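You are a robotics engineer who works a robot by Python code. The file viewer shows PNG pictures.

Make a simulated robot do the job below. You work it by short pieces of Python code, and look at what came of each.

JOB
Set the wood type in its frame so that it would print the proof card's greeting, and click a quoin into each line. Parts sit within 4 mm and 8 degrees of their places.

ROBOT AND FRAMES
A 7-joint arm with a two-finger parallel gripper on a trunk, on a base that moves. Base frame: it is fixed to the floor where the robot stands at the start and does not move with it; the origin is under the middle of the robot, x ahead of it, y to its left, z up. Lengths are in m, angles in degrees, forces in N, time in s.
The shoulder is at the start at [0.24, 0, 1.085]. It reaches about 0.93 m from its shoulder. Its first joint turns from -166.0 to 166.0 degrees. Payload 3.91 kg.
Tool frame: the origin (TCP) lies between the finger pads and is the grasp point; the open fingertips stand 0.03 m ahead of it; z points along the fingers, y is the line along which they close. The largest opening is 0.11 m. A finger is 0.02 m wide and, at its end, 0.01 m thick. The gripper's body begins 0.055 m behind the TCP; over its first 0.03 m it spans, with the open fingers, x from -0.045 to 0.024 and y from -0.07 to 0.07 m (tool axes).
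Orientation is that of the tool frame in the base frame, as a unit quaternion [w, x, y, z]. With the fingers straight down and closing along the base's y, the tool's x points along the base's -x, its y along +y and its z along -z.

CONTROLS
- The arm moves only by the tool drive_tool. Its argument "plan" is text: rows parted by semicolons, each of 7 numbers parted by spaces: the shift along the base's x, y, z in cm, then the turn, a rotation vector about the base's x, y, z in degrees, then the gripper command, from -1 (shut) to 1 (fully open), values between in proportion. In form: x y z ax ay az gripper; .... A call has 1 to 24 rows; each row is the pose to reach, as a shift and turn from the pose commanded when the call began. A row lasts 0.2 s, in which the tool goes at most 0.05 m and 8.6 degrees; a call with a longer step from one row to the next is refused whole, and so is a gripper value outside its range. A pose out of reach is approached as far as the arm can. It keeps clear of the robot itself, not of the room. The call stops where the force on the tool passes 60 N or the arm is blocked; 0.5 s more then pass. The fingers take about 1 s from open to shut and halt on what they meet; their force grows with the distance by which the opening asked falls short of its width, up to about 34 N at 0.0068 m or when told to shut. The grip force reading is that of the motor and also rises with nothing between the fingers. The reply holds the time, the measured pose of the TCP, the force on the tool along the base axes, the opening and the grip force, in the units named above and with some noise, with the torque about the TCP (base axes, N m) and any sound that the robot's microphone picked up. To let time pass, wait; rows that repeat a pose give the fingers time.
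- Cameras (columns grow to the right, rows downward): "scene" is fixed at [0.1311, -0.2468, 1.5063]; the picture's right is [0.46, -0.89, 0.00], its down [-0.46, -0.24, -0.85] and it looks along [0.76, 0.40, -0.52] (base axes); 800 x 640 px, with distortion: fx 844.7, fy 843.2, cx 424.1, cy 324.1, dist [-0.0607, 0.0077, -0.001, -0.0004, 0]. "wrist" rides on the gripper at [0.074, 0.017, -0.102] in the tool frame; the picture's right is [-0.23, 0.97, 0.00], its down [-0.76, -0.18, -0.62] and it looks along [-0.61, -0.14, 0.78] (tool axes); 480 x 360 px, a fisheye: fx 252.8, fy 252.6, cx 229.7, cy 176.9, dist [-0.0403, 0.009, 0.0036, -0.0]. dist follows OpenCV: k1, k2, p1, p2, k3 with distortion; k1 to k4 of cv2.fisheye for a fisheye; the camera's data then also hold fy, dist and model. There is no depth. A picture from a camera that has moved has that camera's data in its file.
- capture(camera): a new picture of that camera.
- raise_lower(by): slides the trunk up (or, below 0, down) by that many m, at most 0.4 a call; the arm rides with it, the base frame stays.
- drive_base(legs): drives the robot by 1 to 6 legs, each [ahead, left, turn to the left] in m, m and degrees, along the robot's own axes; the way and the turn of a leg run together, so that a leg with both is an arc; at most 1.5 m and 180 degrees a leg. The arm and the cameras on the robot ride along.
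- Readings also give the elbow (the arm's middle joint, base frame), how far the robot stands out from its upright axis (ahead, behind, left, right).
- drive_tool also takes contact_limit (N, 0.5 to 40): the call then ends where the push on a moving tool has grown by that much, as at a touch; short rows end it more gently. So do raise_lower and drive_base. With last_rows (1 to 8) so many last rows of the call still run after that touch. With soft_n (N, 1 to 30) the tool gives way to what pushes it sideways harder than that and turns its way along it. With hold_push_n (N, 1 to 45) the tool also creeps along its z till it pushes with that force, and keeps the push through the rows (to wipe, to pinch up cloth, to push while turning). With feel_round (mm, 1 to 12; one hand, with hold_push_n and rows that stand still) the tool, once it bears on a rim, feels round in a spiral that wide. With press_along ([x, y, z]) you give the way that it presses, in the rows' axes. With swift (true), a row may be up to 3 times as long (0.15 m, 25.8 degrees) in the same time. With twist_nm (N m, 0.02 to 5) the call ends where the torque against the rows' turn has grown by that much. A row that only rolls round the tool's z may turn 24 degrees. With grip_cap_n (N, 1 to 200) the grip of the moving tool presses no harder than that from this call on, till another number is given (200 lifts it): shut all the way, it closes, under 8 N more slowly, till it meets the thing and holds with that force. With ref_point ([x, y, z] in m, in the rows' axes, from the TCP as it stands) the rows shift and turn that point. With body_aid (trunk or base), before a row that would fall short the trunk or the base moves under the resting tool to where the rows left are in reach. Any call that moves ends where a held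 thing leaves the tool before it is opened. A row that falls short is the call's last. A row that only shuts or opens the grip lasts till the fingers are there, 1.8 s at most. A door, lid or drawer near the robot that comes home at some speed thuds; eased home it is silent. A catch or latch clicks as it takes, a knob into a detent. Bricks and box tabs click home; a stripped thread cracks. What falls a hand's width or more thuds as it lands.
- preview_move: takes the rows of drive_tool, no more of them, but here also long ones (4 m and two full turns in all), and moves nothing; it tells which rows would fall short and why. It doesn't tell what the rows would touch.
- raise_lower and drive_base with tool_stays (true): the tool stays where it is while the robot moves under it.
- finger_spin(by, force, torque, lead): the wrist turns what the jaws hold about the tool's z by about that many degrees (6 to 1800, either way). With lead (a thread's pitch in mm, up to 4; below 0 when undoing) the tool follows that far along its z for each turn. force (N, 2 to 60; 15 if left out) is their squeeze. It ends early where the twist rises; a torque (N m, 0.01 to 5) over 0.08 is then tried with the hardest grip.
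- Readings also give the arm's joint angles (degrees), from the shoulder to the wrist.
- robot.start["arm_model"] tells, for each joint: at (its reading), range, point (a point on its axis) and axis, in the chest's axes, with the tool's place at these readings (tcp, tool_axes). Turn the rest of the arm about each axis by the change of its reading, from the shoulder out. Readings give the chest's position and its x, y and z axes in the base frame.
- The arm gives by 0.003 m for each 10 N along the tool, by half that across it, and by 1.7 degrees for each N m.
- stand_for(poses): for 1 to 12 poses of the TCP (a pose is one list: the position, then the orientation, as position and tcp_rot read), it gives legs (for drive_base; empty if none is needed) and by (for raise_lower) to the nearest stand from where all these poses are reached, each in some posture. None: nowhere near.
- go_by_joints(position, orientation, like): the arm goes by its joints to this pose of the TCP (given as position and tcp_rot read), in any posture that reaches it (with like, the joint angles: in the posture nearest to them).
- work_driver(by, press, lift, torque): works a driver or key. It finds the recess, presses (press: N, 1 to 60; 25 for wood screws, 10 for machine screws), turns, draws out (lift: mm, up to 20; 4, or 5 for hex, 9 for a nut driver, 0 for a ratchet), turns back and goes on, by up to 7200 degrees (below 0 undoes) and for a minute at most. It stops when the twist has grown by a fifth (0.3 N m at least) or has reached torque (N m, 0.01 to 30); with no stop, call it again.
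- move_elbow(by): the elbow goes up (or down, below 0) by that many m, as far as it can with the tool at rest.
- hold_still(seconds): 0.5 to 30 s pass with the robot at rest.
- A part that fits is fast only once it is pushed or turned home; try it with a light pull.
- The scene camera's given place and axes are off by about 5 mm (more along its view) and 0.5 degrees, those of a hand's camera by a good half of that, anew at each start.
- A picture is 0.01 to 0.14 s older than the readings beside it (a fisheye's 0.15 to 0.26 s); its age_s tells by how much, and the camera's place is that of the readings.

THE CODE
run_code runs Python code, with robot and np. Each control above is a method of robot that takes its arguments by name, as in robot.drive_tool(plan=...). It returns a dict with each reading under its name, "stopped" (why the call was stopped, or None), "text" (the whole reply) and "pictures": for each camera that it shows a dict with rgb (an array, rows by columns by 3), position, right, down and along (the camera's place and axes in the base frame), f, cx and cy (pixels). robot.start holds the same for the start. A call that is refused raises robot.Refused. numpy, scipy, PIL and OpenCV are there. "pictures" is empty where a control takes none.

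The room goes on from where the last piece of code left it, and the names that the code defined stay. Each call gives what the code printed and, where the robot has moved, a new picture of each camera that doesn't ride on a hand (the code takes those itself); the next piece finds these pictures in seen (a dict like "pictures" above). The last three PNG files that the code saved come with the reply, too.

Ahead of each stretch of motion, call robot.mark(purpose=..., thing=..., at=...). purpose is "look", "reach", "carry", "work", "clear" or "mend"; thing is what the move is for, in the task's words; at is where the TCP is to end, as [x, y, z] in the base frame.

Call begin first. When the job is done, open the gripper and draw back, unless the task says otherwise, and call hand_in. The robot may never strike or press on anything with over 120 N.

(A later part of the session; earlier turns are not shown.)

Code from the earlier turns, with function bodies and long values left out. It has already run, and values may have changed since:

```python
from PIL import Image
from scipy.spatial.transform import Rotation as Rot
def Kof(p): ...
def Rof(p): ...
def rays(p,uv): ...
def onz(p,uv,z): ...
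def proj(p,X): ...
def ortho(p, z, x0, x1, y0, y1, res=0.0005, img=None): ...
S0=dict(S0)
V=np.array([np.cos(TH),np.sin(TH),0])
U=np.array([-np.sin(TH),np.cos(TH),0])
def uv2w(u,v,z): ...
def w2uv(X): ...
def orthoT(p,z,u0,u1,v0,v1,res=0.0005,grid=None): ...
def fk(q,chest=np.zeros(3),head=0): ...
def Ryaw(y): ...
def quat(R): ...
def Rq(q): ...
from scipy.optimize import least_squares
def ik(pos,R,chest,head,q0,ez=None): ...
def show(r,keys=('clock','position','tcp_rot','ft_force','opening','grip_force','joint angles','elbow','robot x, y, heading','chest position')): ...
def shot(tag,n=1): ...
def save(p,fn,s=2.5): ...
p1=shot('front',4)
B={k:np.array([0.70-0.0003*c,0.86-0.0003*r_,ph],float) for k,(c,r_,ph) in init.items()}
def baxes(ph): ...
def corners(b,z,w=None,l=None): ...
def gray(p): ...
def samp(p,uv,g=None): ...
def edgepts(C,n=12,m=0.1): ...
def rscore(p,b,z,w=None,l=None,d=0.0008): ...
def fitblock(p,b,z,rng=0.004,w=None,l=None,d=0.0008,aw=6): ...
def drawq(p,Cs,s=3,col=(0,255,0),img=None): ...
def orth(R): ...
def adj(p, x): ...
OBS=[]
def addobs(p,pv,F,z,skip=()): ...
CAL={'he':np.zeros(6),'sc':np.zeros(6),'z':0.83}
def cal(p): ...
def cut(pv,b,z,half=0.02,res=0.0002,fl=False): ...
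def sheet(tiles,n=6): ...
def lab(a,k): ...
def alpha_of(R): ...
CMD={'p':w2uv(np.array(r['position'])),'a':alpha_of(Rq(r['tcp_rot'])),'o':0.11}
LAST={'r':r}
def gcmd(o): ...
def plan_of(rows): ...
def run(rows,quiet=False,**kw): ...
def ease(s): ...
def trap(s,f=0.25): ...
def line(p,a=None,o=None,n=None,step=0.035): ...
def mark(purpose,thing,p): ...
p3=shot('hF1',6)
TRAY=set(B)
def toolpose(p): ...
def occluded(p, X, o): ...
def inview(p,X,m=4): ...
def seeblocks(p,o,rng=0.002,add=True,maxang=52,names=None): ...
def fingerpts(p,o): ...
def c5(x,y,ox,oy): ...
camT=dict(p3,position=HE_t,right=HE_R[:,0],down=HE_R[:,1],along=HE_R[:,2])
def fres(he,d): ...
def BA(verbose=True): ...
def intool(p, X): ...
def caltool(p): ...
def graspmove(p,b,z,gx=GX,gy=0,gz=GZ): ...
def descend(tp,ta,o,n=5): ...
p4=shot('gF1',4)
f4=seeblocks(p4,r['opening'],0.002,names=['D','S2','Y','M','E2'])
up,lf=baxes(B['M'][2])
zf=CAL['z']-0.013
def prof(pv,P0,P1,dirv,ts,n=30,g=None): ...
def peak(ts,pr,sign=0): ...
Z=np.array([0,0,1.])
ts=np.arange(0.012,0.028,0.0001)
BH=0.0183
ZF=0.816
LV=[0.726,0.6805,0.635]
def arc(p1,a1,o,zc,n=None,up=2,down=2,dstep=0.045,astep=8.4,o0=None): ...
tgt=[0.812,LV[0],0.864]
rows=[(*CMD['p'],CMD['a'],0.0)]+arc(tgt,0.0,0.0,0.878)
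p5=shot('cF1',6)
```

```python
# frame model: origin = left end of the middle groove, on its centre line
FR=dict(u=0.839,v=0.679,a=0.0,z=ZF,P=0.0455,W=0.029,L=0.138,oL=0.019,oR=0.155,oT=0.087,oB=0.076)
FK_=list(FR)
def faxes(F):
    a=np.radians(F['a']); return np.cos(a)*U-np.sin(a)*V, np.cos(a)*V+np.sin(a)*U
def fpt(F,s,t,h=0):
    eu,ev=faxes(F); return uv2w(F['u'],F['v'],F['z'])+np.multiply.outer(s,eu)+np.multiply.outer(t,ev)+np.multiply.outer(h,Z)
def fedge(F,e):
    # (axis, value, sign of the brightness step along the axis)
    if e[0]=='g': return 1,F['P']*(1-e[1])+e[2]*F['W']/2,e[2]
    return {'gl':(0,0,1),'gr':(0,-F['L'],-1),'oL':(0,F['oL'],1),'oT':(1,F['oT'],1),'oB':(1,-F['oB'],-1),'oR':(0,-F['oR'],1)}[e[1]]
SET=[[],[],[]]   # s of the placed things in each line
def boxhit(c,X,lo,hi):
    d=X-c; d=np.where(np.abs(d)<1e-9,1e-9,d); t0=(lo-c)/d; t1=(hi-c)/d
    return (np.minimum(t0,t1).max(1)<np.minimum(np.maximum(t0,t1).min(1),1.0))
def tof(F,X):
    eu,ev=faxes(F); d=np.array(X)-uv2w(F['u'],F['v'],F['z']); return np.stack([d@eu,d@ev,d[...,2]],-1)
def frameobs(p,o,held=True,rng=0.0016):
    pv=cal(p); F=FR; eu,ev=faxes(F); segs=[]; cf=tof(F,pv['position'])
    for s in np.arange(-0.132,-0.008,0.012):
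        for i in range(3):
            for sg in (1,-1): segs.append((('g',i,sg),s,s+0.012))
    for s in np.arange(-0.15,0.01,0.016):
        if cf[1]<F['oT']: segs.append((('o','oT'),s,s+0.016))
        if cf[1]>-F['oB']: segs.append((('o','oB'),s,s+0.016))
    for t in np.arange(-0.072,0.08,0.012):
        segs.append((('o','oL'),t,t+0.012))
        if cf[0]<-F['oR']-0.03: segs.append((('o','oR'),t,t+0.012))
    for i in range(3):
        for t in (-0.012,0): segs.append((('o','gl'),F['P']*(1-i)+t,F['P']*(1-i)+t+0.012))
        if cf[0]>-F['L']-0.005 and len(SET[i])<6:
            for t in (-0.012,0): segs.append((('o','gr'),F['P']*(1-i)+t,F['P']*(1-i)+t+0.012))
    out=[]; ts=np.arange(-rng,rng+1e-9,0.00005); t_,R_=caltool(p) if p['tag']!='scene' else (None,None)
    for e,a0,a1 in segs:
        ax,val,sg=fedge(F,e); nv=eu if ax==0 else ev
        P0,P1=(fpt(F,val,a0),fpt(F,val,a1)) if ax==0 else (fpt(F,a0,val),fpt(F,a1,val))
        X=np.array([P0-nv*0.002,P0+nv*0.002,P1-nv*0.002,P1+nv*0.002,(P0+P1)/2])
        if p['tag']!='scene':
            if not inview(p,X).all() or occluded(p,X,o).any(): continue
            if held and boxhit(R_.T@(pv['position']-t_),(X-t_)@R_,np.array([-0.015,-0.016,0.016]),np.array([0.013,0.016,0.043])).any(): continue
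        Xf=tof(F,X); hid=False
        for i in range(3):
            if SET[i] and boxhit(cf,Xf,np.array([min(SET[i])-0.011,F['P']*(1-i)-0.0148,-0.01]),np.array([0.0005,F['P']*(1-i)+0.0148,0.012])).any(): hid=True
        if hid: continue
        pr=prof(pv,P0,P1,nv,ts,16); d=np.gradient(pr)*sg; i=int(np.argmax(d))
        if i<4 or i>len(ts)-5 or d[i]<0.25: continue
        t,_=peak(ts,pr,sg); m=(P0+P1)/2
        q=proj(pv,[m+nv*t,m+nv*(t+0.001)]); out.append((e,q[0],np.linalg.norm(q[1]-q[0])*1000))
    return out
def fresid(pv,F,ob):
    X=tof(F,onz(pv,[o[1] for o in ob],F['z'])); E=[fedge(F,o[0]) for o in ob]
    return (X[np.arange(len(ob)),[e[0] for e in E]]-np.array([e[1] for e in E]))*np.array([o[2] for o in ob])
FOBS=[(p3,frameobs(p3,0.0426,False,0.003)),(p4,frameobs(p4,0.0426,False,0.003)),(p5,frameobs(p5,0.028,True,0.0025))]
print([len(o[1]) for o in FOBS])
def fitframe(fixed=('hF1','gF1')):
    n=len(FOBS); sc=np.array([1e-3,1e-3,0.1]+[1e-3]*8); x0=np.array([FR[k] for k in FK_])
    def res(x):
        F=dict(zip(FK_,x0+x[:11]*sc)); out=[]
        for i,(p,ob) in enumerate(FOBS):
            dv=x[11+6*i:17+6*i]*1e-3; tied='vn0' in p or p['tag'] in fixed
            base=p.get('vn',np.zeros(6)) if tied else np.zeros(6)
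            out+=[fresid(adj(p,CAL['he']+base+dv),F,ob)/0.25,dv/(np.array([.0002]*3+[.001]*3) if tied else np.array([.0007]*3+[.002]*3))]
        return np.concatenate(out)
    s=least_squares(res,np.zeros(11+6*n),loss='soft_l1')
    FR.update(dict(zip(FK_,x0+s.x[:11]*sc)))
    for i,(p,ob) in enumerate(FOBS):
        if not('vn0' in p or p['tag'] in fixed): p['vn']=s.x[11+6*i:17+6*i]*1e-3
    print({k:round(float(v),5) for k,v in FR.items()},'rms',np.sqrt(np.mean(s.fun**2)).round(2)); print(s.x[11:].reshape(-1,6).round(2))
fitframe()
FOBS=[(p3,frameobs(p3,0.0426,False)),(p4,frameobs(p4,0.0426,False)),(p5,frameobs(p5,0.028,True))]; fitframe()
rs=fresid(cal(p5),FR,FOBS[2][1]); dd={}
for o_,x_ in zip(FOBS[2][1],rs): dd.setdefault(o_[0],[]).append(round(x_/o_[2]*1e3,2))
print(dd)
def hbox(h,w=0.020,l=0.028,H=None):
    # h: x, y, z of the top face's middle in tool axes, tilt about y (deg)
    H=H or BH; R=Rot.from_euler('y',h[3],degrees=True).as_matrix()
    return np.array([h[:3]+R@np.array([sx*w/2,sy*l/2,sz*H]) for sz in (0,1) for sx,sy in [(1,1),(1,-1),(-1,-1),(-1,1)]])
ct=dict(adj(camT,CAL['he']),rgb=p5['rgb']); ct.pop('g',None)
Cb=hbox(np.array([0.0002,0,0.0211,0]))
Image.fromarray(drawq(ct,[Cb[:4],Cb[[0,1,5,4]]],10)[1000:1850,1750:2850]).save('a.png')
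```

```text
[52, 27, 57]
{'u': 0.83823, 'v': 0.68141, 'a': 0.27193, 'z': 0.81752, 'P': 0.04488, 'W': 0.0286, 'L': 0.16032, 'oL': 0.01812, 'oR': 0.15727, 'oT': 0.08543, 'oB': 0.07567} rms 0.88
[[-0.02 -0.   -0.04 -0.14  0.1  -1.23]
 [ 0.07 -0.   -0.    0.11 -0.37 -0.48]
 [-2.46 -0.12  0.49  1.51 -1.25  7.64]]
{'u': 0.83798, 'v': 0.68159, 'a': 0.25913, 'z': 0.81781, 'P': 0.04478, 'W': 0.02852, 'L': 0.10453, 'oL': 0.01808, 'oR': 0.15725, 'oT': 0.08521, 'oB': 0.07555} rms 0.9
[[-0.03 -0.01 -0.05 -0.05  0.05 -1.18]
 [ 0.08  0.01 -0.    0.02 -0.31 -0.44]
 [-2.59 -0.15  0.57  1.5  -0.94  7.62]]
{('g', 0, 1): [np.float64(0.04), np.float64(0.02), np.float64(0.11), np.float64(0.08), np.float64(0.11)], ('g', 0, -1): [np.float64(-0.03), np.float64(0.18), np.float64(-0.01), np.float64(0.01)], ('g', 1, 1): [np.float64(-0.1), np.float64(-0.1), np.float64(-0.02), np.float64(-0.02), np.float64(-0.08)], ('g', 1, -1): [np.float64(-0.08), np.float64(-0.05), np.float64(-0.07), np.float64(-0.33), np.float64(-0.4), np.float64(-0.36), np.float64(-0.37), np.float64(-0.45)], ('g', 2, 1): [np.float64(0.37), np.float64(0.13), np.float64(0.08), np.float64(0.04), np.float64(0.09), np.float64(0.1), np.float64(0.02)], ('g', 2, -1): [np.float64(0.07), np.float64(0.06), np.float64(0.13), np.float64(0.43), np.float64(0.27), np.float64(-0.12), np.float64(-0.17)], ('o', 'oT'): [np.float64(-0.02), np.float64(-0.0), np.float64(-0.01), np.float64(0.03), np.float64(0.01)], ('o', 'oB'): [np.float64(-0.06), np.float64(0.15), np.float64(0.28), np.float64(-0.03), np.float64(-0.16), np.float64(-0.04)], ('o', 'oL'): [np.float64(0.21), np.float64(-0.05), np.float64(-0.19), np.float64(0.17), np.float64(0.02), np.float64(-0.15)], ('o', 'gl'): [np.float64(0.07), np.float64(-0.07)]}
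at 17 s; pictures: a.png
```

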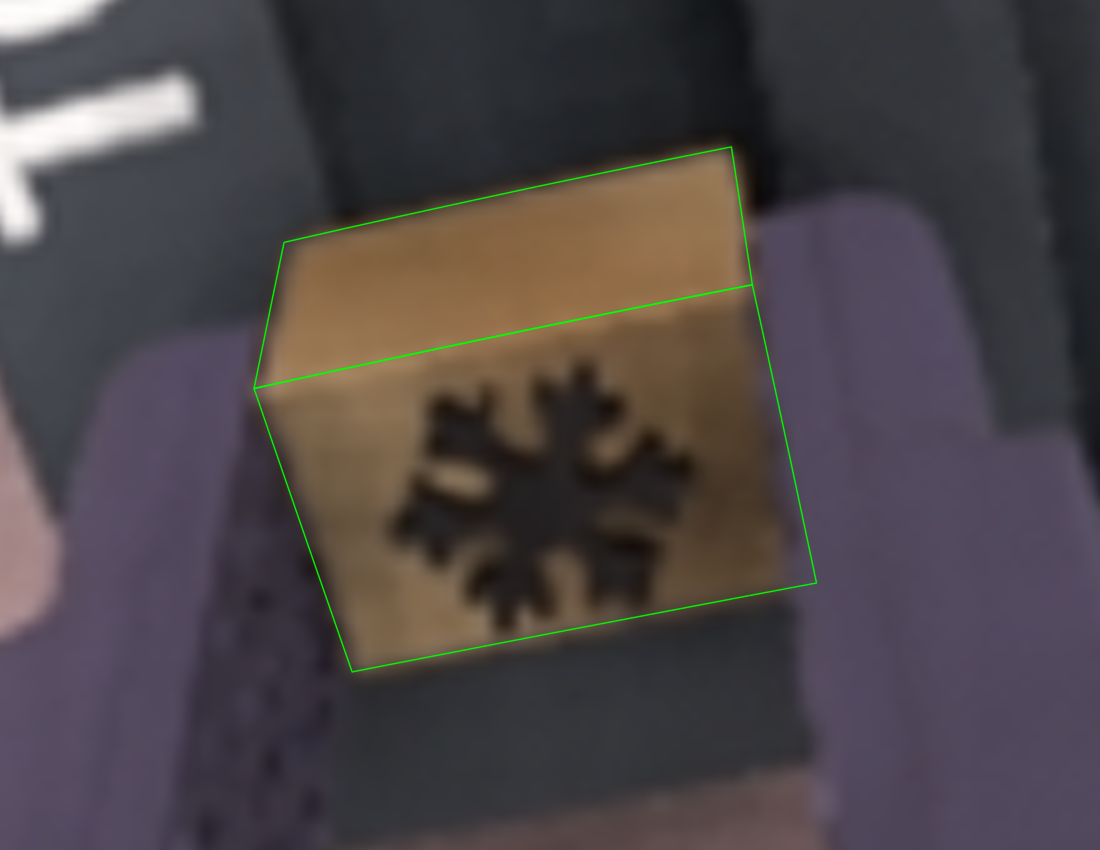

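```python
FR['L']=0.137
def heldfit(p,h0,w=0.020,l=0.028,H=None,zs=0.0005,verbose=False):
    ct=dict(adj(camT,CAL['he']),rgb=p['rgb']); a=p['rgb'].astype(float); gw=a[...,0]-a[...,2]; gl=a[...,0]
    h=np.array(h0,float)
    for rng in (0.002,0.001):
        C=hbox(h,w,l,H); ts=np.arange(-rng,rng+1e-9,0.00004); ob=[]
        X_,Y_=np.array([1.,0,0]),np.array([0,1.,0])
        # (corner a, corner b, from, to, outward direction, channel, sign, weight)
        for ia,ib,f0,f1,nv,g,sg,wt in [(4,5,.1,.5,X_,gw,-1,1),(4,5,.5,.9,X_,gw,-1,1),(0,1,.1,.5,X_,gl,0,.6),(0,1,.5,.9,X_,gl,0,.6),(2,3,.05,.2,-X_,gw,-1,.6),(2,3,.7,.82,-X_,gw,-1,.6),(0,4,.55,.9,Y_,gw,-1,1),(1,5,.55,.9,-Y_,gw,-1,1)]:
            P0,P1=C[ia]+(C[ib]-C[ia])*f0,C[ia]+(C[ib]-C[ia])*f1
            t,st=peak(ts,prof(ct,P0,P1,nv,ts,16,g),sg); ob.append((ia,ib,proj(ct,(P0+P1)/2+nv*t)[0],wt))
        def res(x):
            hh=x*[1e-3,1e-3,1e-3,1]; q=proj(ct,hbox(hh,w,l,H)); out=[]
            for ia,ib,m,wt in ob:
                d=q[ib]-q[ia]; d/=np.linalg.norm(d); e=m-q[ia]; out.append((d[0]*e[1]-d[1]*e[0])*wt/0.3)
            return np.r_[out,(hh[2]-h0[2])/zs,hh[3]/1.5]
        s=least_squares(res,h*[1e3,1e3,1e3,1],loss='soft_l1'); h=s.x*[1e-3,1e-3,1e-3,1]
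    if verbose: print('held',s.x.round(2),'res',s.fun.round(1))
    return h
h=heldfit(p5,[0.0002,0,0.0211,0],verbose=True)
def heldinframe(p,h,w=0.020,l=0.028,H=None):
    t,R=caltool(p); C=tof(FR,hbox(h,w,l,H)@R.T+t); eu,ev=faxes(FR)
    return C[4:].mean(0),np.degrees(np.arctan2(R[:,0]@ev,-(R[:,0]@eu))),np.degrees(w2uv(R[:,2])[:2])
print(heldinframe(p5,h),FR['P'], w2uv(caltool(p5)[0]), CMD)
```

```text
held [-0.32  0.29 21.2   2.1 ] res [ 0.6  0.2 -0.  -0.5  0.1  0.2 -0.7  0.9  0.2  1.4]
(array([-0.02610445,  0.04698928,  0.00748642]), np.float64(-0.43059897823533255), array([-0.24210455,  0.07155081])) 0.04478172533542351 [0.81260786 0.72894138 0.86478315] {'p': array([0.812, 0.726, 0.864]), 'a': np.float64(0.0), 'o': 0.0}
at 17 s; pictures: none, as the robot has not moved
```

```python
def locate(p,o,held=True,prior=None,verbose=False):
    p['vn']=np.array(prior if prior is not None else np.zeros(6)); v0=p['vn'].copy()
    for rng in (0.003,0.0016,0.0012):
        ob=frameobs(p,o,held,rng)
        s=least_squares(lambda x:np.r_[fresid(adj(p,CAL['he']+x*1e-3),FR,ob)/0.25,(x-v0*1e3)/np.array([1.0]*3+[2.5]*3)],p['vn']*1e3,loss='soft_l1')
        p['vn']=s.x*1e-3
    p['fob']=ob
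    if verbose: print('loc n',len(ob),'vn',s.x.round(1),'rms',np.sqrt(np.mean(s.fun**2)).round(2))
def fmove(c,ang,s,t,hgt):
    eu,ev=faxes(FR); d=w2uv(eu*(s-c[0])+ev*(t-c[1])+Z*(hgt-c[2]))
    return CMD['p']+d,CMD['a']-ang
c,ang,_=heldinframe(p5,h)
tp,ta=fmove(c,ang,-0.0135,FR['P'],0.002); print(tp,ta)
mark('carry','snowflake type',tp)
r=run(line(tp,ta,0.0,n=3),contact_limit=4)
p6=shot('iF1',6); locate(p6,0.028,True,p5['vn'],True); h=heldfit(p6,[0.0002,0,0.0211,0],verbose=True); print(heldinframe(p6,h))
Image.fromarray(orthoT(cal(p6),FR['z'],0.72,0.90,0.60,0.78,0.0002,0.02)).save('b.png')
```

```text
[0.82459434 0.72373547 0.85851358] 0.43059897823533255
t18.0 uvz [0.8259 0.7226 0.8589] a 0.3 err [ 1.3 -1.2  0.4] tilt [-0.14  0.45] F [-0.2  0.3  0.6] open 0.0273 grip 13.3 J [-3, 93, -96, 80, 93, -84, -7] el [0.47 0.64 1.1 ] ["joints allow a turn about the tool's z of: [180.0, -160.0]"]
loc n 50 vn [-3.3 -0.9  0.7  1.   2.5  2.6] rms 0.66
held [-0.37  0.24 21.2   2.03] res [ 0.5  0.3  0.  -0.5  0.4 -0.  -0.8  1.   0.2  1.4]
(array([-0.01288991,  0.04360054,  0.00207677]), np.float64(-0.18564675569244424), array([-0.15900287,  0.14315878]))
at 18 s; pictures: scene, b.png
```

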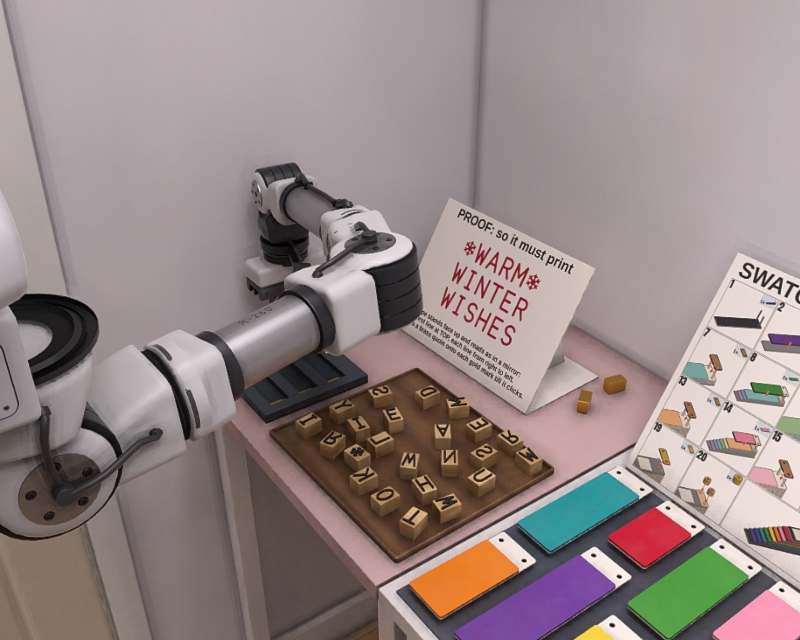

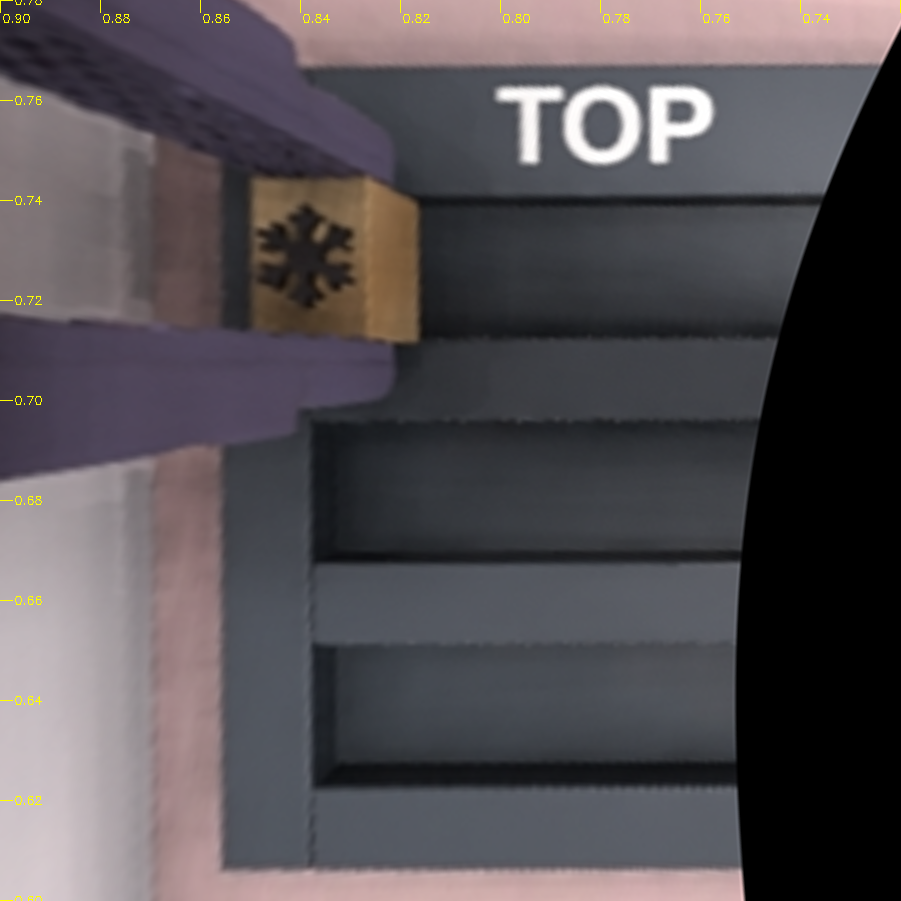

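```python
c,ang,_=heldinframe(p6,h)
tp,ta=fmove(c,ang,c[0],FR['P'],0.0007); print(tp-CMD['p'],ta)
r=run([(*tp,ta,0.0)],contact_limit=3)
p7=shot('iF1b',6); locate(p7,0.028,True,p6['vn'],True); h=heldfit(p7,[0.0002,0,0.0211,0],verbose=True); print(heldinframe(p7,h))
for p_ in (p5,p6,p7): print(w2uv(toolpose(p_)[0]).round(4),w2uv(caltool(p_)[0]).round(4))
```

```text
[ 5.34208458e-06  1.18117313e-03 -1.37677435e-03] 0.6162457339277768
t18.5 uvz [0.8267 0.7232 0.8565] a 0.7 err [ 2.1 -1.7 -0.6] tilt [-0.08  0.35] F [ 0.2  1.  -0.8] open 0.0273 grip 12.2 J [-3, 93, -96, 80, 93, -84, -7] el [0.48 0.64 1.1 ] ["joints allow a turn about the tool's z of: [180.0, -160.0]"]
loc n 45 vn [-0.7 -0.4 -2.   1.3 -3.4  6.7] rms 0.99
held [-0.37  0.24 21.15  2.15] res [ 0.6  0.2 -0.1 -0.4  0.1  0.3 -0.6  0.7  0.1  1.4]
(array([-0.01489996,  0.04358674,  0.00197146]), np.float64(-0.04553117406831257), array([-0.13049533,  0.1647222 ]))
[0.8131 0.7263 0.8654] [0.8126 0.7289 0.8648]
[0.8268 0.7226 0.8605] [0.8257 0.7254 0.8594]
[0.8256 0.7247 0.858 ] [0.8237 0.7254 0.8592]
at 19 s; pictures: scene
```

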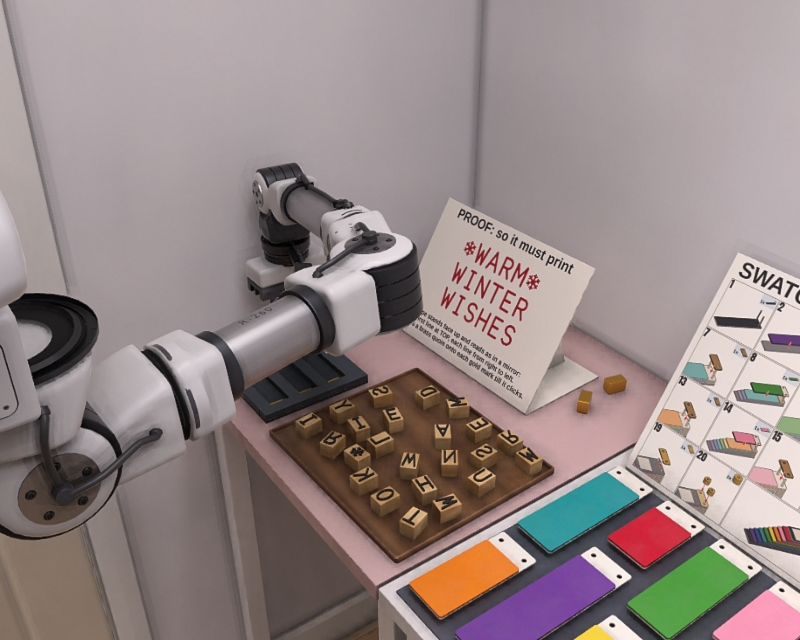

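```python
def frameobs_all(p,o,held,rng): return frameobs(p,o,held,rng)
def locate(p,o,held=True,prior=None,verbose=False):
    v0=np.array(prior if prior is not None else np.zeros(6)); p['vn']=v0.copy()
    for rng in (0.0045,0.003,0.0016,0.0012):
        ob=frameobs(p,o,held,rng)
        s=least_squares(lambda x:np.r_[fresid(adj(p,CAL['he']+x*1e-3),FR,ob)/0.25,(x-v0*1e3)/np.array([1.5]*3+[3.]*3)],p['vn']*1e3,loss='soft_l1')
        p['vn']=s.x*1e-3
    p['fob']=ob
    if verbose: print('loc n',len(ob),'end',sum(fedge(FR,o_[0])[0]==0 for o_ in ob),'vn',s.x.round(1),'rms',np.sqrt(np.mean(s.fun**2)).round(2))
pri=np.array([-2,-.3,0.3,1,0,4])*1e-3
for p_ in (p5,p6,p7):
    locate(p_,0.028,True,pri,True); c,ang,tl=heldinframe(p_,h); print((c*1e3).round(2),round(ang,2),tl.round(2))
Image.fromarray(np.hstack([orthoT(cal(p_),FR['z'],0.76,0.88,0.60,0.78,0.0002,0.02) for p_ in (p6,p7)])).save('b.png')
d=np.clip(128+3*(p7['rgb'].astype(int)-p6['rgb']),0,255).astype(np.uint8); save(d,'a.png',2.5)
```

```text
loc n 55 end 8 vn [-2.7  0.   0.7  2.8 -0.6  8.2] rms 0.89
[-26.05  47.06   7.46] -0.45 [-0.31  0.02]
loc n 50 end 7 vn [-3.3 -1.   0.6  0.4  2.7  2.3] rms 0.59
[-12.91  43.59   2.14] -0.17 [-0.12  0.15]
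loc n 49 end 7 vn [-0.2  1.2 -0.8  0.6 -3.8  6.8] rms 0.65
[-12.72  43.59   2.02] -0.07 [-0.1   0.19]
at 19 s; pictures: b.png, a.png
```

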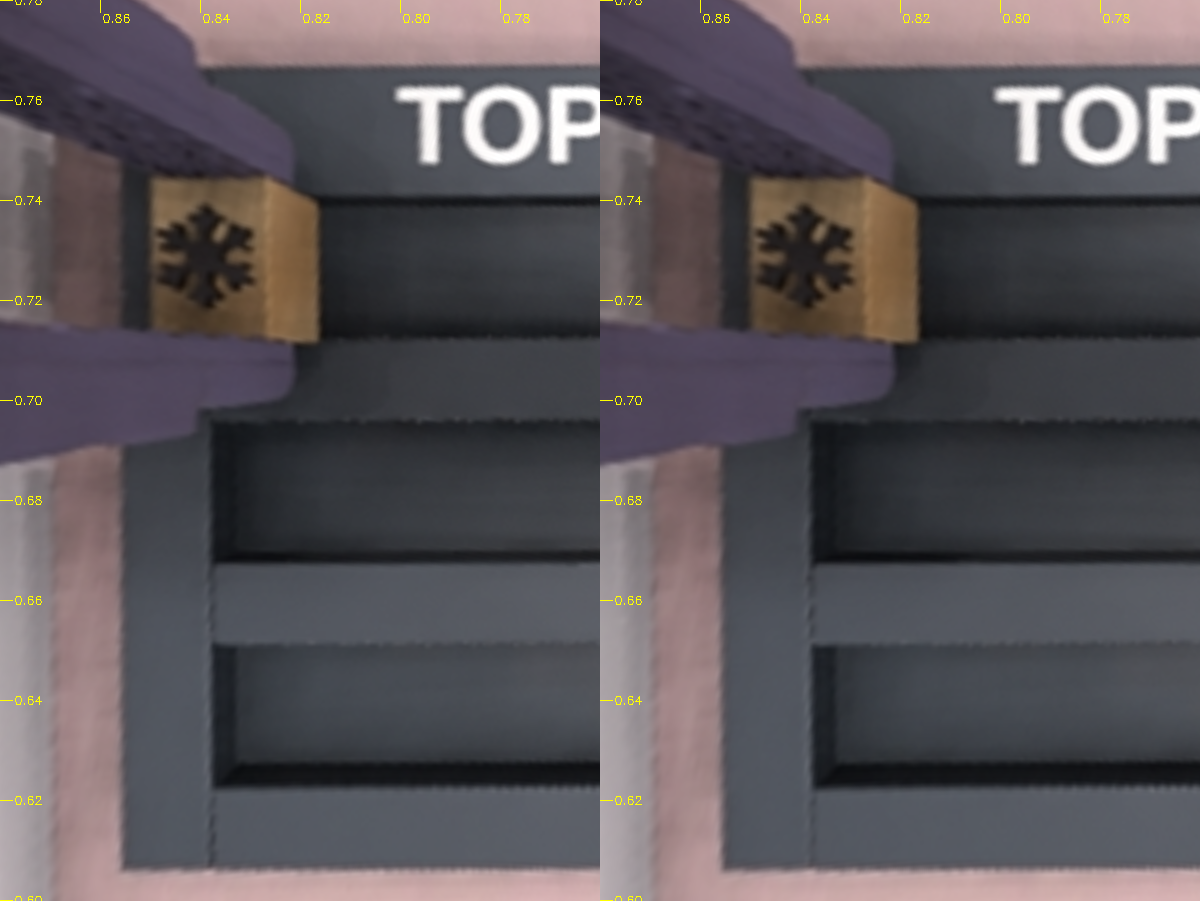

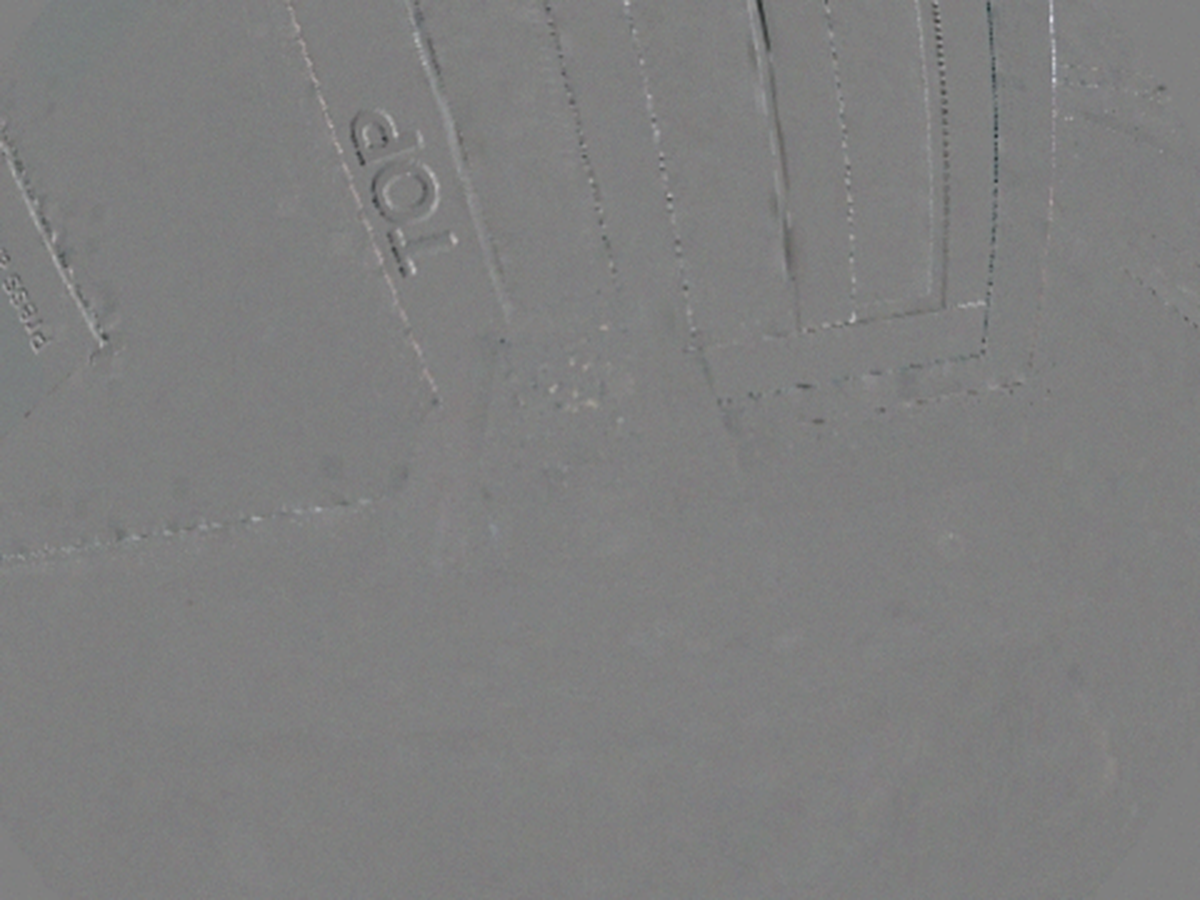

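```python
w=robot.capture(camera='wrist'); print(w['text'],w['taken'],w['pictures']['wrist']['age_s'],[a['age_s'] for a in p7['all']])
p8=shot('iF1c',4); locate(p8,0.028,True,pri,True); c,ang,tl=heldinframe(p8,h); print((c*1e3).round(2),round(ang,2),tl.round(2))
r=robot.hold_still(seconds=0.5); print(r['clock'],w2uv(np.array(r['position'])))
p9=shot('iF1d',4); locate(p9,0.028,True,pri,True); c,ang,tl=heldinframe(p9,h); print((c*1e3).round(2),round(ang,2),tl.round(2))
```

```text
taken  0.195 [0.195, 0.195, 0.195, 0.195, 0.195, 0.195]
loc n 49 end 7 vn [-0.2  1.2 -0.8  0.6 -3.8  6.7] rms 0.66
[-12.72  43.59   2.03] -0.06 [-0.1   0.19]
19.0 [0.82682913 0.72301543 0.8565    ]
loc n 49 end 7 vn [-2.3  0.8  0.1  0.1  0.8  2.1] rms 0.59
[-12.72  44.99   1.13] 0.31 [-0.06  0.19]
at 19 s; pictures: scene
```

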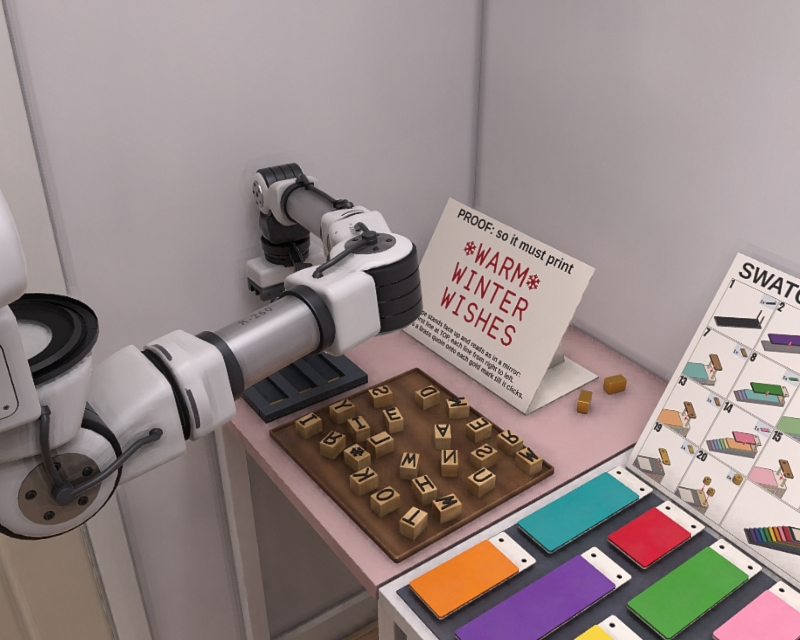

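```python
def look(tag,n=4):
    LAST['r']=robot.hold_still(seconds=0.5); return shot(tag,n)
tp,ta=fmove(c,ang,c[0],FR['P'],0.0007)
rows=[(tp[0],tp[1],tp[2]-d,ta,0.0) for d in (0,0.002,0.004,0.006,0.008,0.0095)]
mark('carry','snowflake type',rows[-1][:3])
r=run(rows,contact_limit=3)
p10=look('dF1'); print(w2uv(np.array(LAST['r']['ft_force'])))
locate(p10,0.028,True,pri,True); h=heldfit(p10,h,verbose=True); c,ang,tl=heldinframe(p10,h); print((c*1e3).round(2),round(ang,2),tl.round(2))
save(p10['rgb'][60:220,140:340],'a.png',6)
```

```text
t20.6 uvz [0.8249 0.7232 0.8472] a 0.3 err [ 0.3 -1.5 -0. ] tilt [-0.08  0.35] F [-0.   0.2  0.7] open 0.0273 grip 12.4 J [-3, 92, -97, 80, 92, -84, -7] el [0.47 0.65 1.09] ["joints allow a turn about the tool's z of: [180.0, -160.0]"]
[-0.00220518  0.22359592  1.3       ]
loc n 50 end 9 vn [-1.6 -0.1  1.  -0.1  0.8  1.1] rms 0.78
held [-1.9   0.04 21.54  9.1 ] res [ 0.2 -0.2 -0.6 -0.4 -1.  -0.9 -0.6  0.7  0.8  6.1]
[-13.74  44.69  -8.93] -0.09 [-0.08  0.3 ]
at 21 s; pictures: scene, a.png
```

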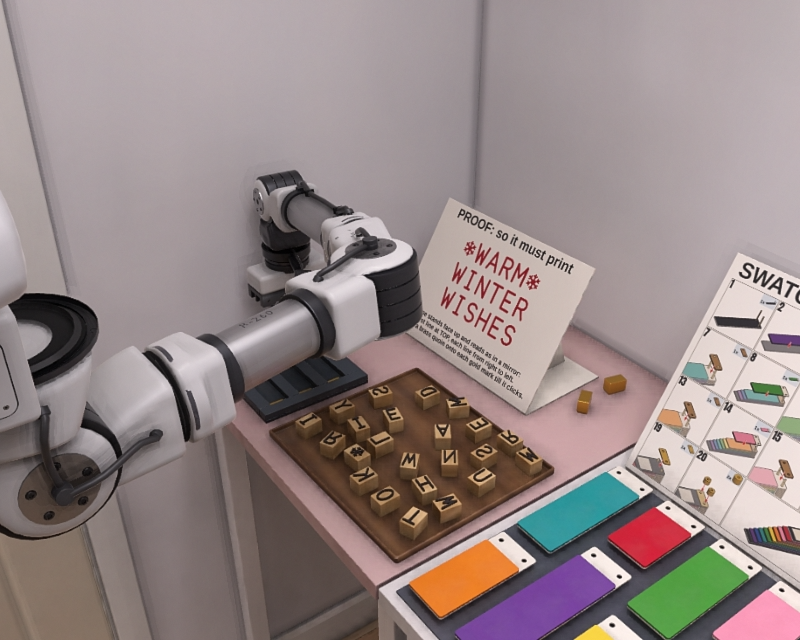

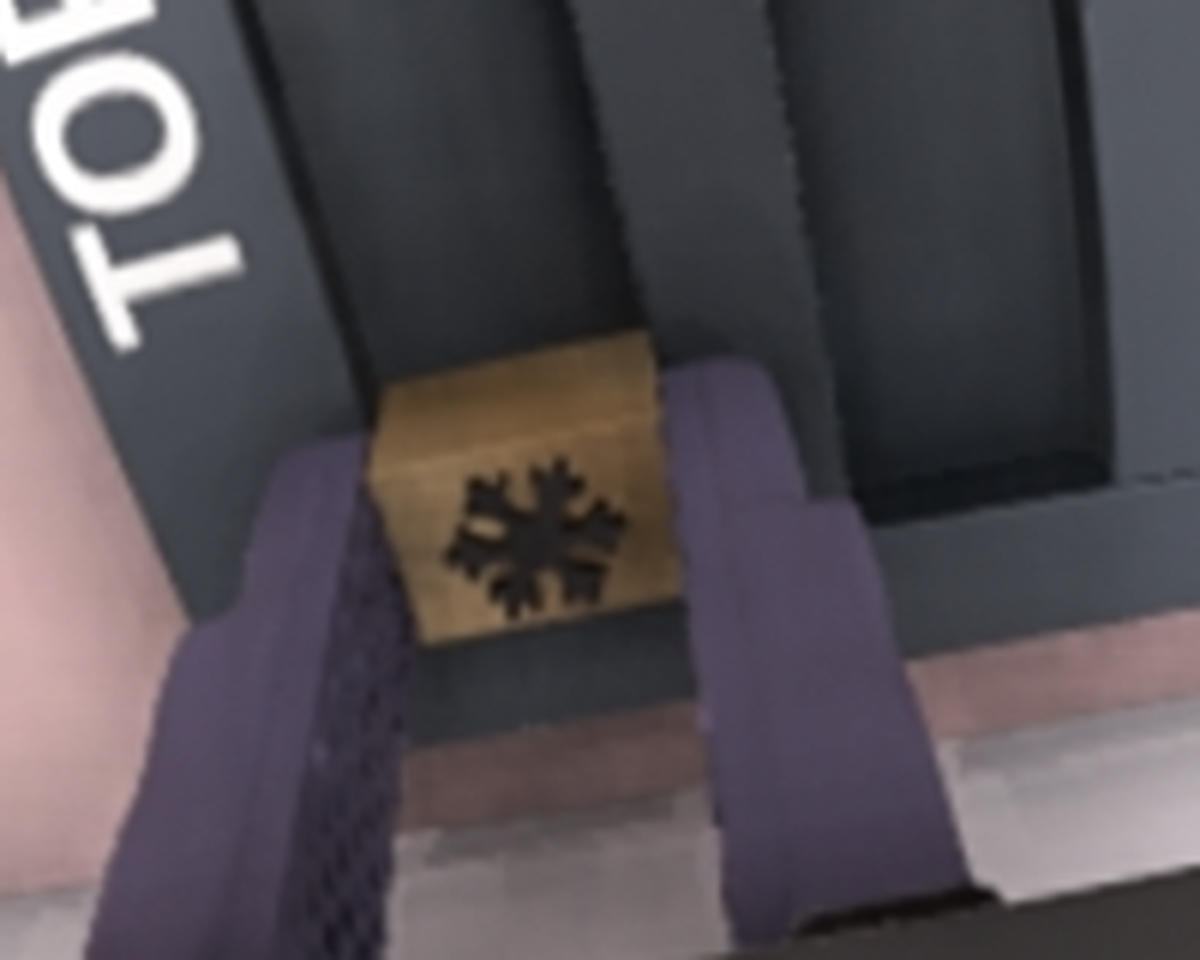

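```python
def heldfit(p,h0,w=0.020,l=0.028,H=None,zs=0.0005,verbose=False):
    ct=dict(adj(camT,CAL['he']),rgb=p['rgb']); a=p['rgb'].astype(float); gw=a[...,0]-a[...,2]
    h=np.array(h0,float)
    for rng in (0.003,0.0012):
        C=hbox(h,w,l,H); ts=np.arange(-rng,rng+1e-9,0.00004); ob=[]
        X_,Y_=np.array([1.,0,0]),np.array([0,1.,0])
        for ia,ib,f0,f1,nv,sg,wt in [(4,5,.1,.5,X_,-1,1),(4,5,.5,.9,X_,-1,1),(2,3,.03,.13,-X_,-1,.4),(0,4,.6,.88,Y_,-1,1),(1,5,.6,.88,-Y_,-1,1)]:
            P0,P1=C[ia]+(C[ib]-C[ia])*f0,C[ia]+(C[ib]-C[ia])*f1
            t,st=peak(ts,prof(ct,P0,P1,nv,ts,16,gw),sg); ob.append((ia,ib,proj(ct,(P0+P1)/2+nv*t)[0],wt))
        def res(x):
            hh=x*[1e-3,1e-3,1e-3,1]; q=proj(ct,hbox(hh,w,l,H)); out=[]
            for ia,ib,m,wt in ob:
                d=q[ib]-q[ia]; d/=np.linalg.norm(d); e=m-q[ia]; out.append((d[0]*e[1]-d[1]*e[0])*wt/0.3)
            return np.r_[out,(hh[2]-h0[2])/zs,hh[3]/1.0]
        s=least_squares(res,h*[1e3,1e3,1e3,1],loss='soft_l1'); h=s.x*[1e-3,1e-3,1e-3,1]
    if verbose: print('held',s.x.round(2),'res',s.fun.round(1))
    return h
for p_ in (p9,p10):
    h=heldfit(p_,[0,0,0.0211,0],verbose=True); c,ang,tl=heldinframe(p_,h); print((c*1e3).round(2),round(ang,2))
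eu,ev=faxes(FR); e_=w2uv(eu)
gap=-0.010-c[0]
rows=[(*(CMD['p']+e_*d+[0,0,0.0003]),CMD['a'],0.0) for d in (gap*0.5,gap,gap+0.0005)]
r=run(rows,contact_limit=2.5)
p11=look('sF1'); print(w2uv(np.array(LAST['r']['ft_force'])))
locate(p11,0.028,True,pri,True); h=heldfit(p11,[0,0,0.0211,0],verbose=True); c,ang,tl=heldinframe(p11,h); print((c*1e3).round(2),round(ang,2),tl.round(2))
save(p11['rgb'][60:220,140:340],'a.png',6)
```

```text
held [ 0.17  0.28 21.21  0.13] res [ 0.5  0.1  0.7 -0.7  0.9  0.2  0.1]
[-12.62  44.95   1.06] 0.31
held [1.100e-01 1.000e-02 2.122e+01 8.000e-02] res [ 0.5 -0.   0.4 -0.7  0.8  0.2  0.1]
[-12.89  44.71  -8.84] -0.09
t22.0 uvz [0.8269 0.7244 0.8479] a 0.3 err [-1.  -0.3  0.4] tilt [-0.08  0.35] F [-1.4  0.8  0.1] open 0.0273 grip 12.6 J [-4, 92, -97, 80, 92, -84, -7] el [0.48 0.65 1.09] ["joints allow a turn about the tool's z of: [180.0, -160.0]"]
[-0.80891464  0.39453403  1.1       ]
loc n 50 end 7 vn [-1.8  0.6  0.1 -0.3  0.7  0.4] rms 0.69
held [ 0.12  0.06 21.18  0.13] res [ 0.3  0.2  0.7 -0.6  0.7  0.2  0.1]
[-10.17  44.57  -8.77] -0.16 [-0.06  0.32]
at 22 s; pictures: scene, a.png
```

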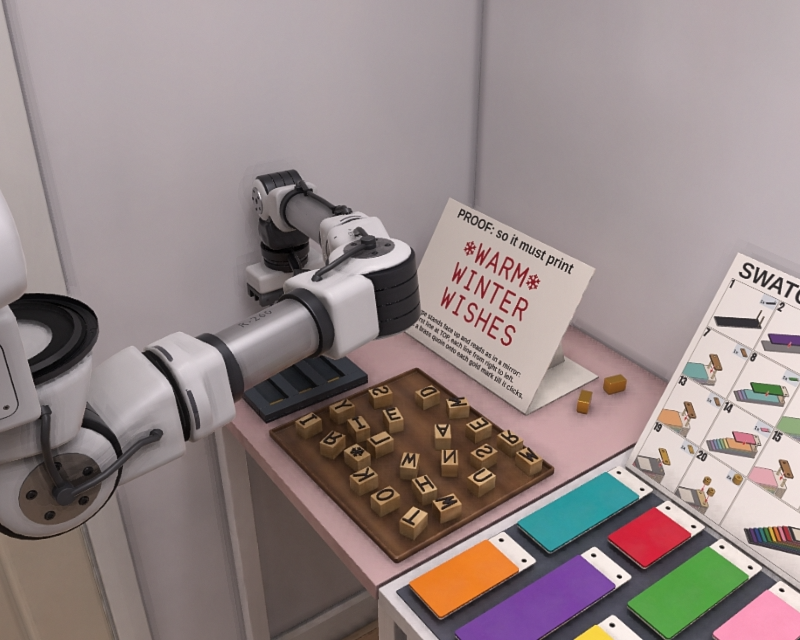

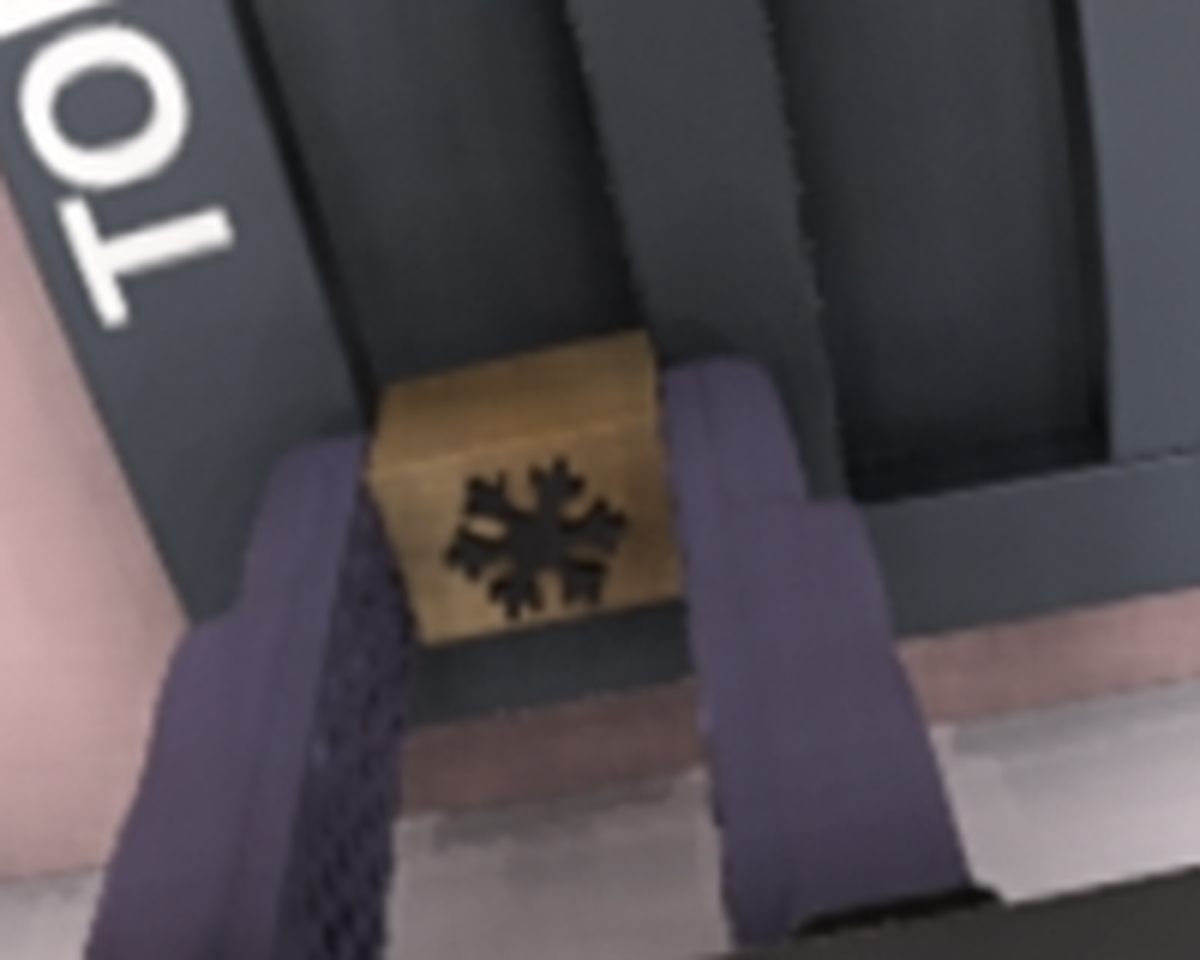

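```python
SET[0].append(float(c[0])); TRAY.discard('F1')
CAL['off']=w2uv(caltool(p11)[0])-CMD['p']; print('tool - cmd at frame',CAL['off'])
ZSEAT=CMD['p'][2]
def release(name,o=0.035,dz=0.028):
    p0=CMD['p'].copy(); a=CMD['a']; end=p0+[-0.006,0,dz]
    mark('clear',name,end)
    return run([(*p0,a,o),(*(p0+[0,0,dz*0.25]),a,o),(*(p0+[-0.001,0,dz*0.7]),a,o),(*end,a,o)])
r=release('snowflake type')
for al in (-205,155):
    rows=arc([B['M'][0],B['M'][1],0.872],al,0.038,0.885,up=0,astep=15)
    print(len(rows),robot.preview_move(plan=plan_of(rows))['text'])
```

```text
tool - cmd at frame [0.00022559 0.00135715 0.00101   ]
t24.1 uvz [0.8223 0.7219 0.8748] a 0.3 err [ 0.3 -2.8 -0.7] tilt [-0.05  0.51] F [-1.1 -1.   0.1] open 0.0351 grip 0.0 J [-3, 93, -95, 81, 93, -86, -6] el [0.47 0.65 1.1 ] ["joints allow a turn about the tool's z of: [180.0, -160.0]"]
18 every row is in reach
13 would fall short: row 12, 13 (row 12: joint 7 at its end (1 is at the shoulder); short by 0.014 m and 7.0 degrees; another posture of the arm reaches the last pose; with body_aid the robot looks for a place from which the rows are in reach)
at 24 s; pictures: scene
```

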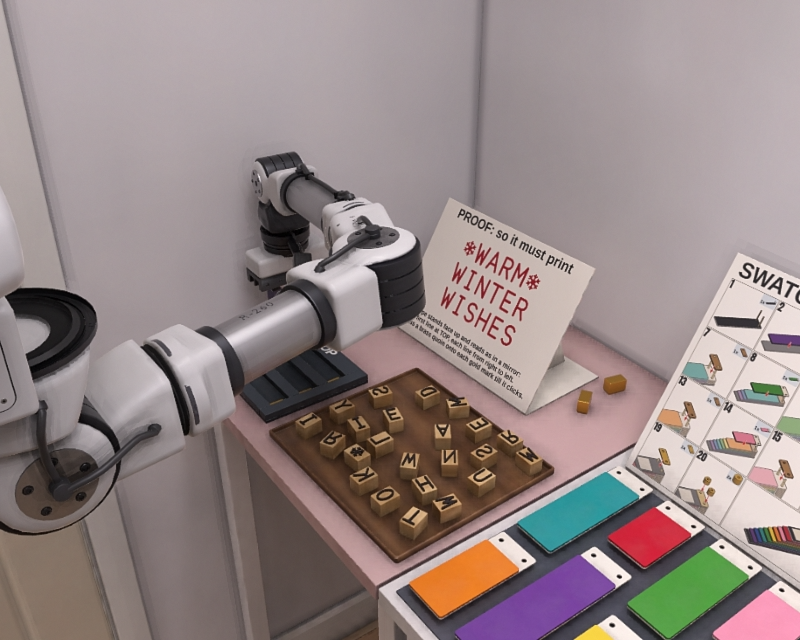

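```python
HULL=np.array([(x,y,z) for x in (-0.045,0.03) for y in (-0.075,0.075) for z in (-0.055,-0.12)]+[(x,y,z) for x in (0.06,0.105) for y in (-0.01,0.045) for z in (-0.085,-0.14)])
def clear(rows):
    mw=9; mc=9
    for u,v,z,a,o in rows:
        X=w2uv(HULL@Ryaw(64+a).T)+[u,v,z]
        mw=min(mw,0.884-X[:,0].max())
        m=(X[:,0]>0.48)&(X[:,2]<1.01)
        if m.any(): mc=min(mc,((0.89+(X[m,2]-0.803)*np.tan(np.radians(29))-X[m,1])*0.87).min())
    return round(mw,3),round(mc,3)
def reach(k,al,name,o=0.038):
    b=B[k]; up,lf=baxes(b[2]); tgt=np.array([b[0],b[1],0.872])
    sw=abs(al-CMD['a'])>60
    rows=arc(tgt,al,o,0.882,up=0,astep=15 if sw else 8.4)
    cl=clear(rows); assert cl[0]>0.008 and cl[1]>0.015,cl
    mark('reach',name,tgt)
    r=run(rows,**({'swift':True} if sw else {}))
    p=look('h'+k); return p
def addset(): pass
pM=reach('M',-205,'M type')
fM=seeblocks(pM,0.038,0.003); BA(); save(drawq(cal(pM),[corners(B[k],CAL['z']) for k in fM],3),'a.png',1)
print(intool(pM,uv2w(*B['M'][:2],CAL['z'])), w2uv(caltool(pM)[0])-CMD['p'])
```

```text
t28.2 uvz [0.5476 0.8205 0.8718] a -204.8 err [ 1.  -1.  -0.2] tilt [ 0.08 -0.24] F [-0.  -0.5  0.7] open 0.0384 grip 0.0 J [29, 109, -111, 93, 110, -69, 172] el [0.28 0.61 1.19] ["joints allow a turn about the tool's z of: [10.0, -340.0]"]
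{'D': [0.2, 1.0, 0.4], 'E2': [0.2, 0.8, -0.4], 'I1': [0.3, 1.3, 1.5], 'M': [-0.3, 1.1, -0.0], 'S2': [0.3, 0.3, 1.0], 'Y': [-0.0, 0.7, 0.4]}
he [ 1.05 -1.2   1.94  1.25 -1.12  2.88] sd [0.37 0.41 0.77 2.39 2.23 2.16] d [ 0.6  -0.69]
sc [ 3.2 -4.8 13.5  0.9  8.9 -9.6] z 0.8267 0.8 rms px 0.18
vn [[-3.4, 1.3, 1.9, -1.6, -3.6, -0.7], [-0.4, 0.2, 2.3, -0.1, -0.8, 1.0], [-0.5, -0.2, -1.2, 1.0, -0.1, -0.8], [0.2, 0.1, -0.9, 0.4, 0.8, -0.3], [-0.4, -0.2, 0.5, -0.9, -0.9, 0.3]]
[-9.83510668e-05  1.82298367e-03  4.56678650e-02] [ 0.00070072 -0.00102059  0.00037781]
at 29 s; pictures: scene, a.png
```

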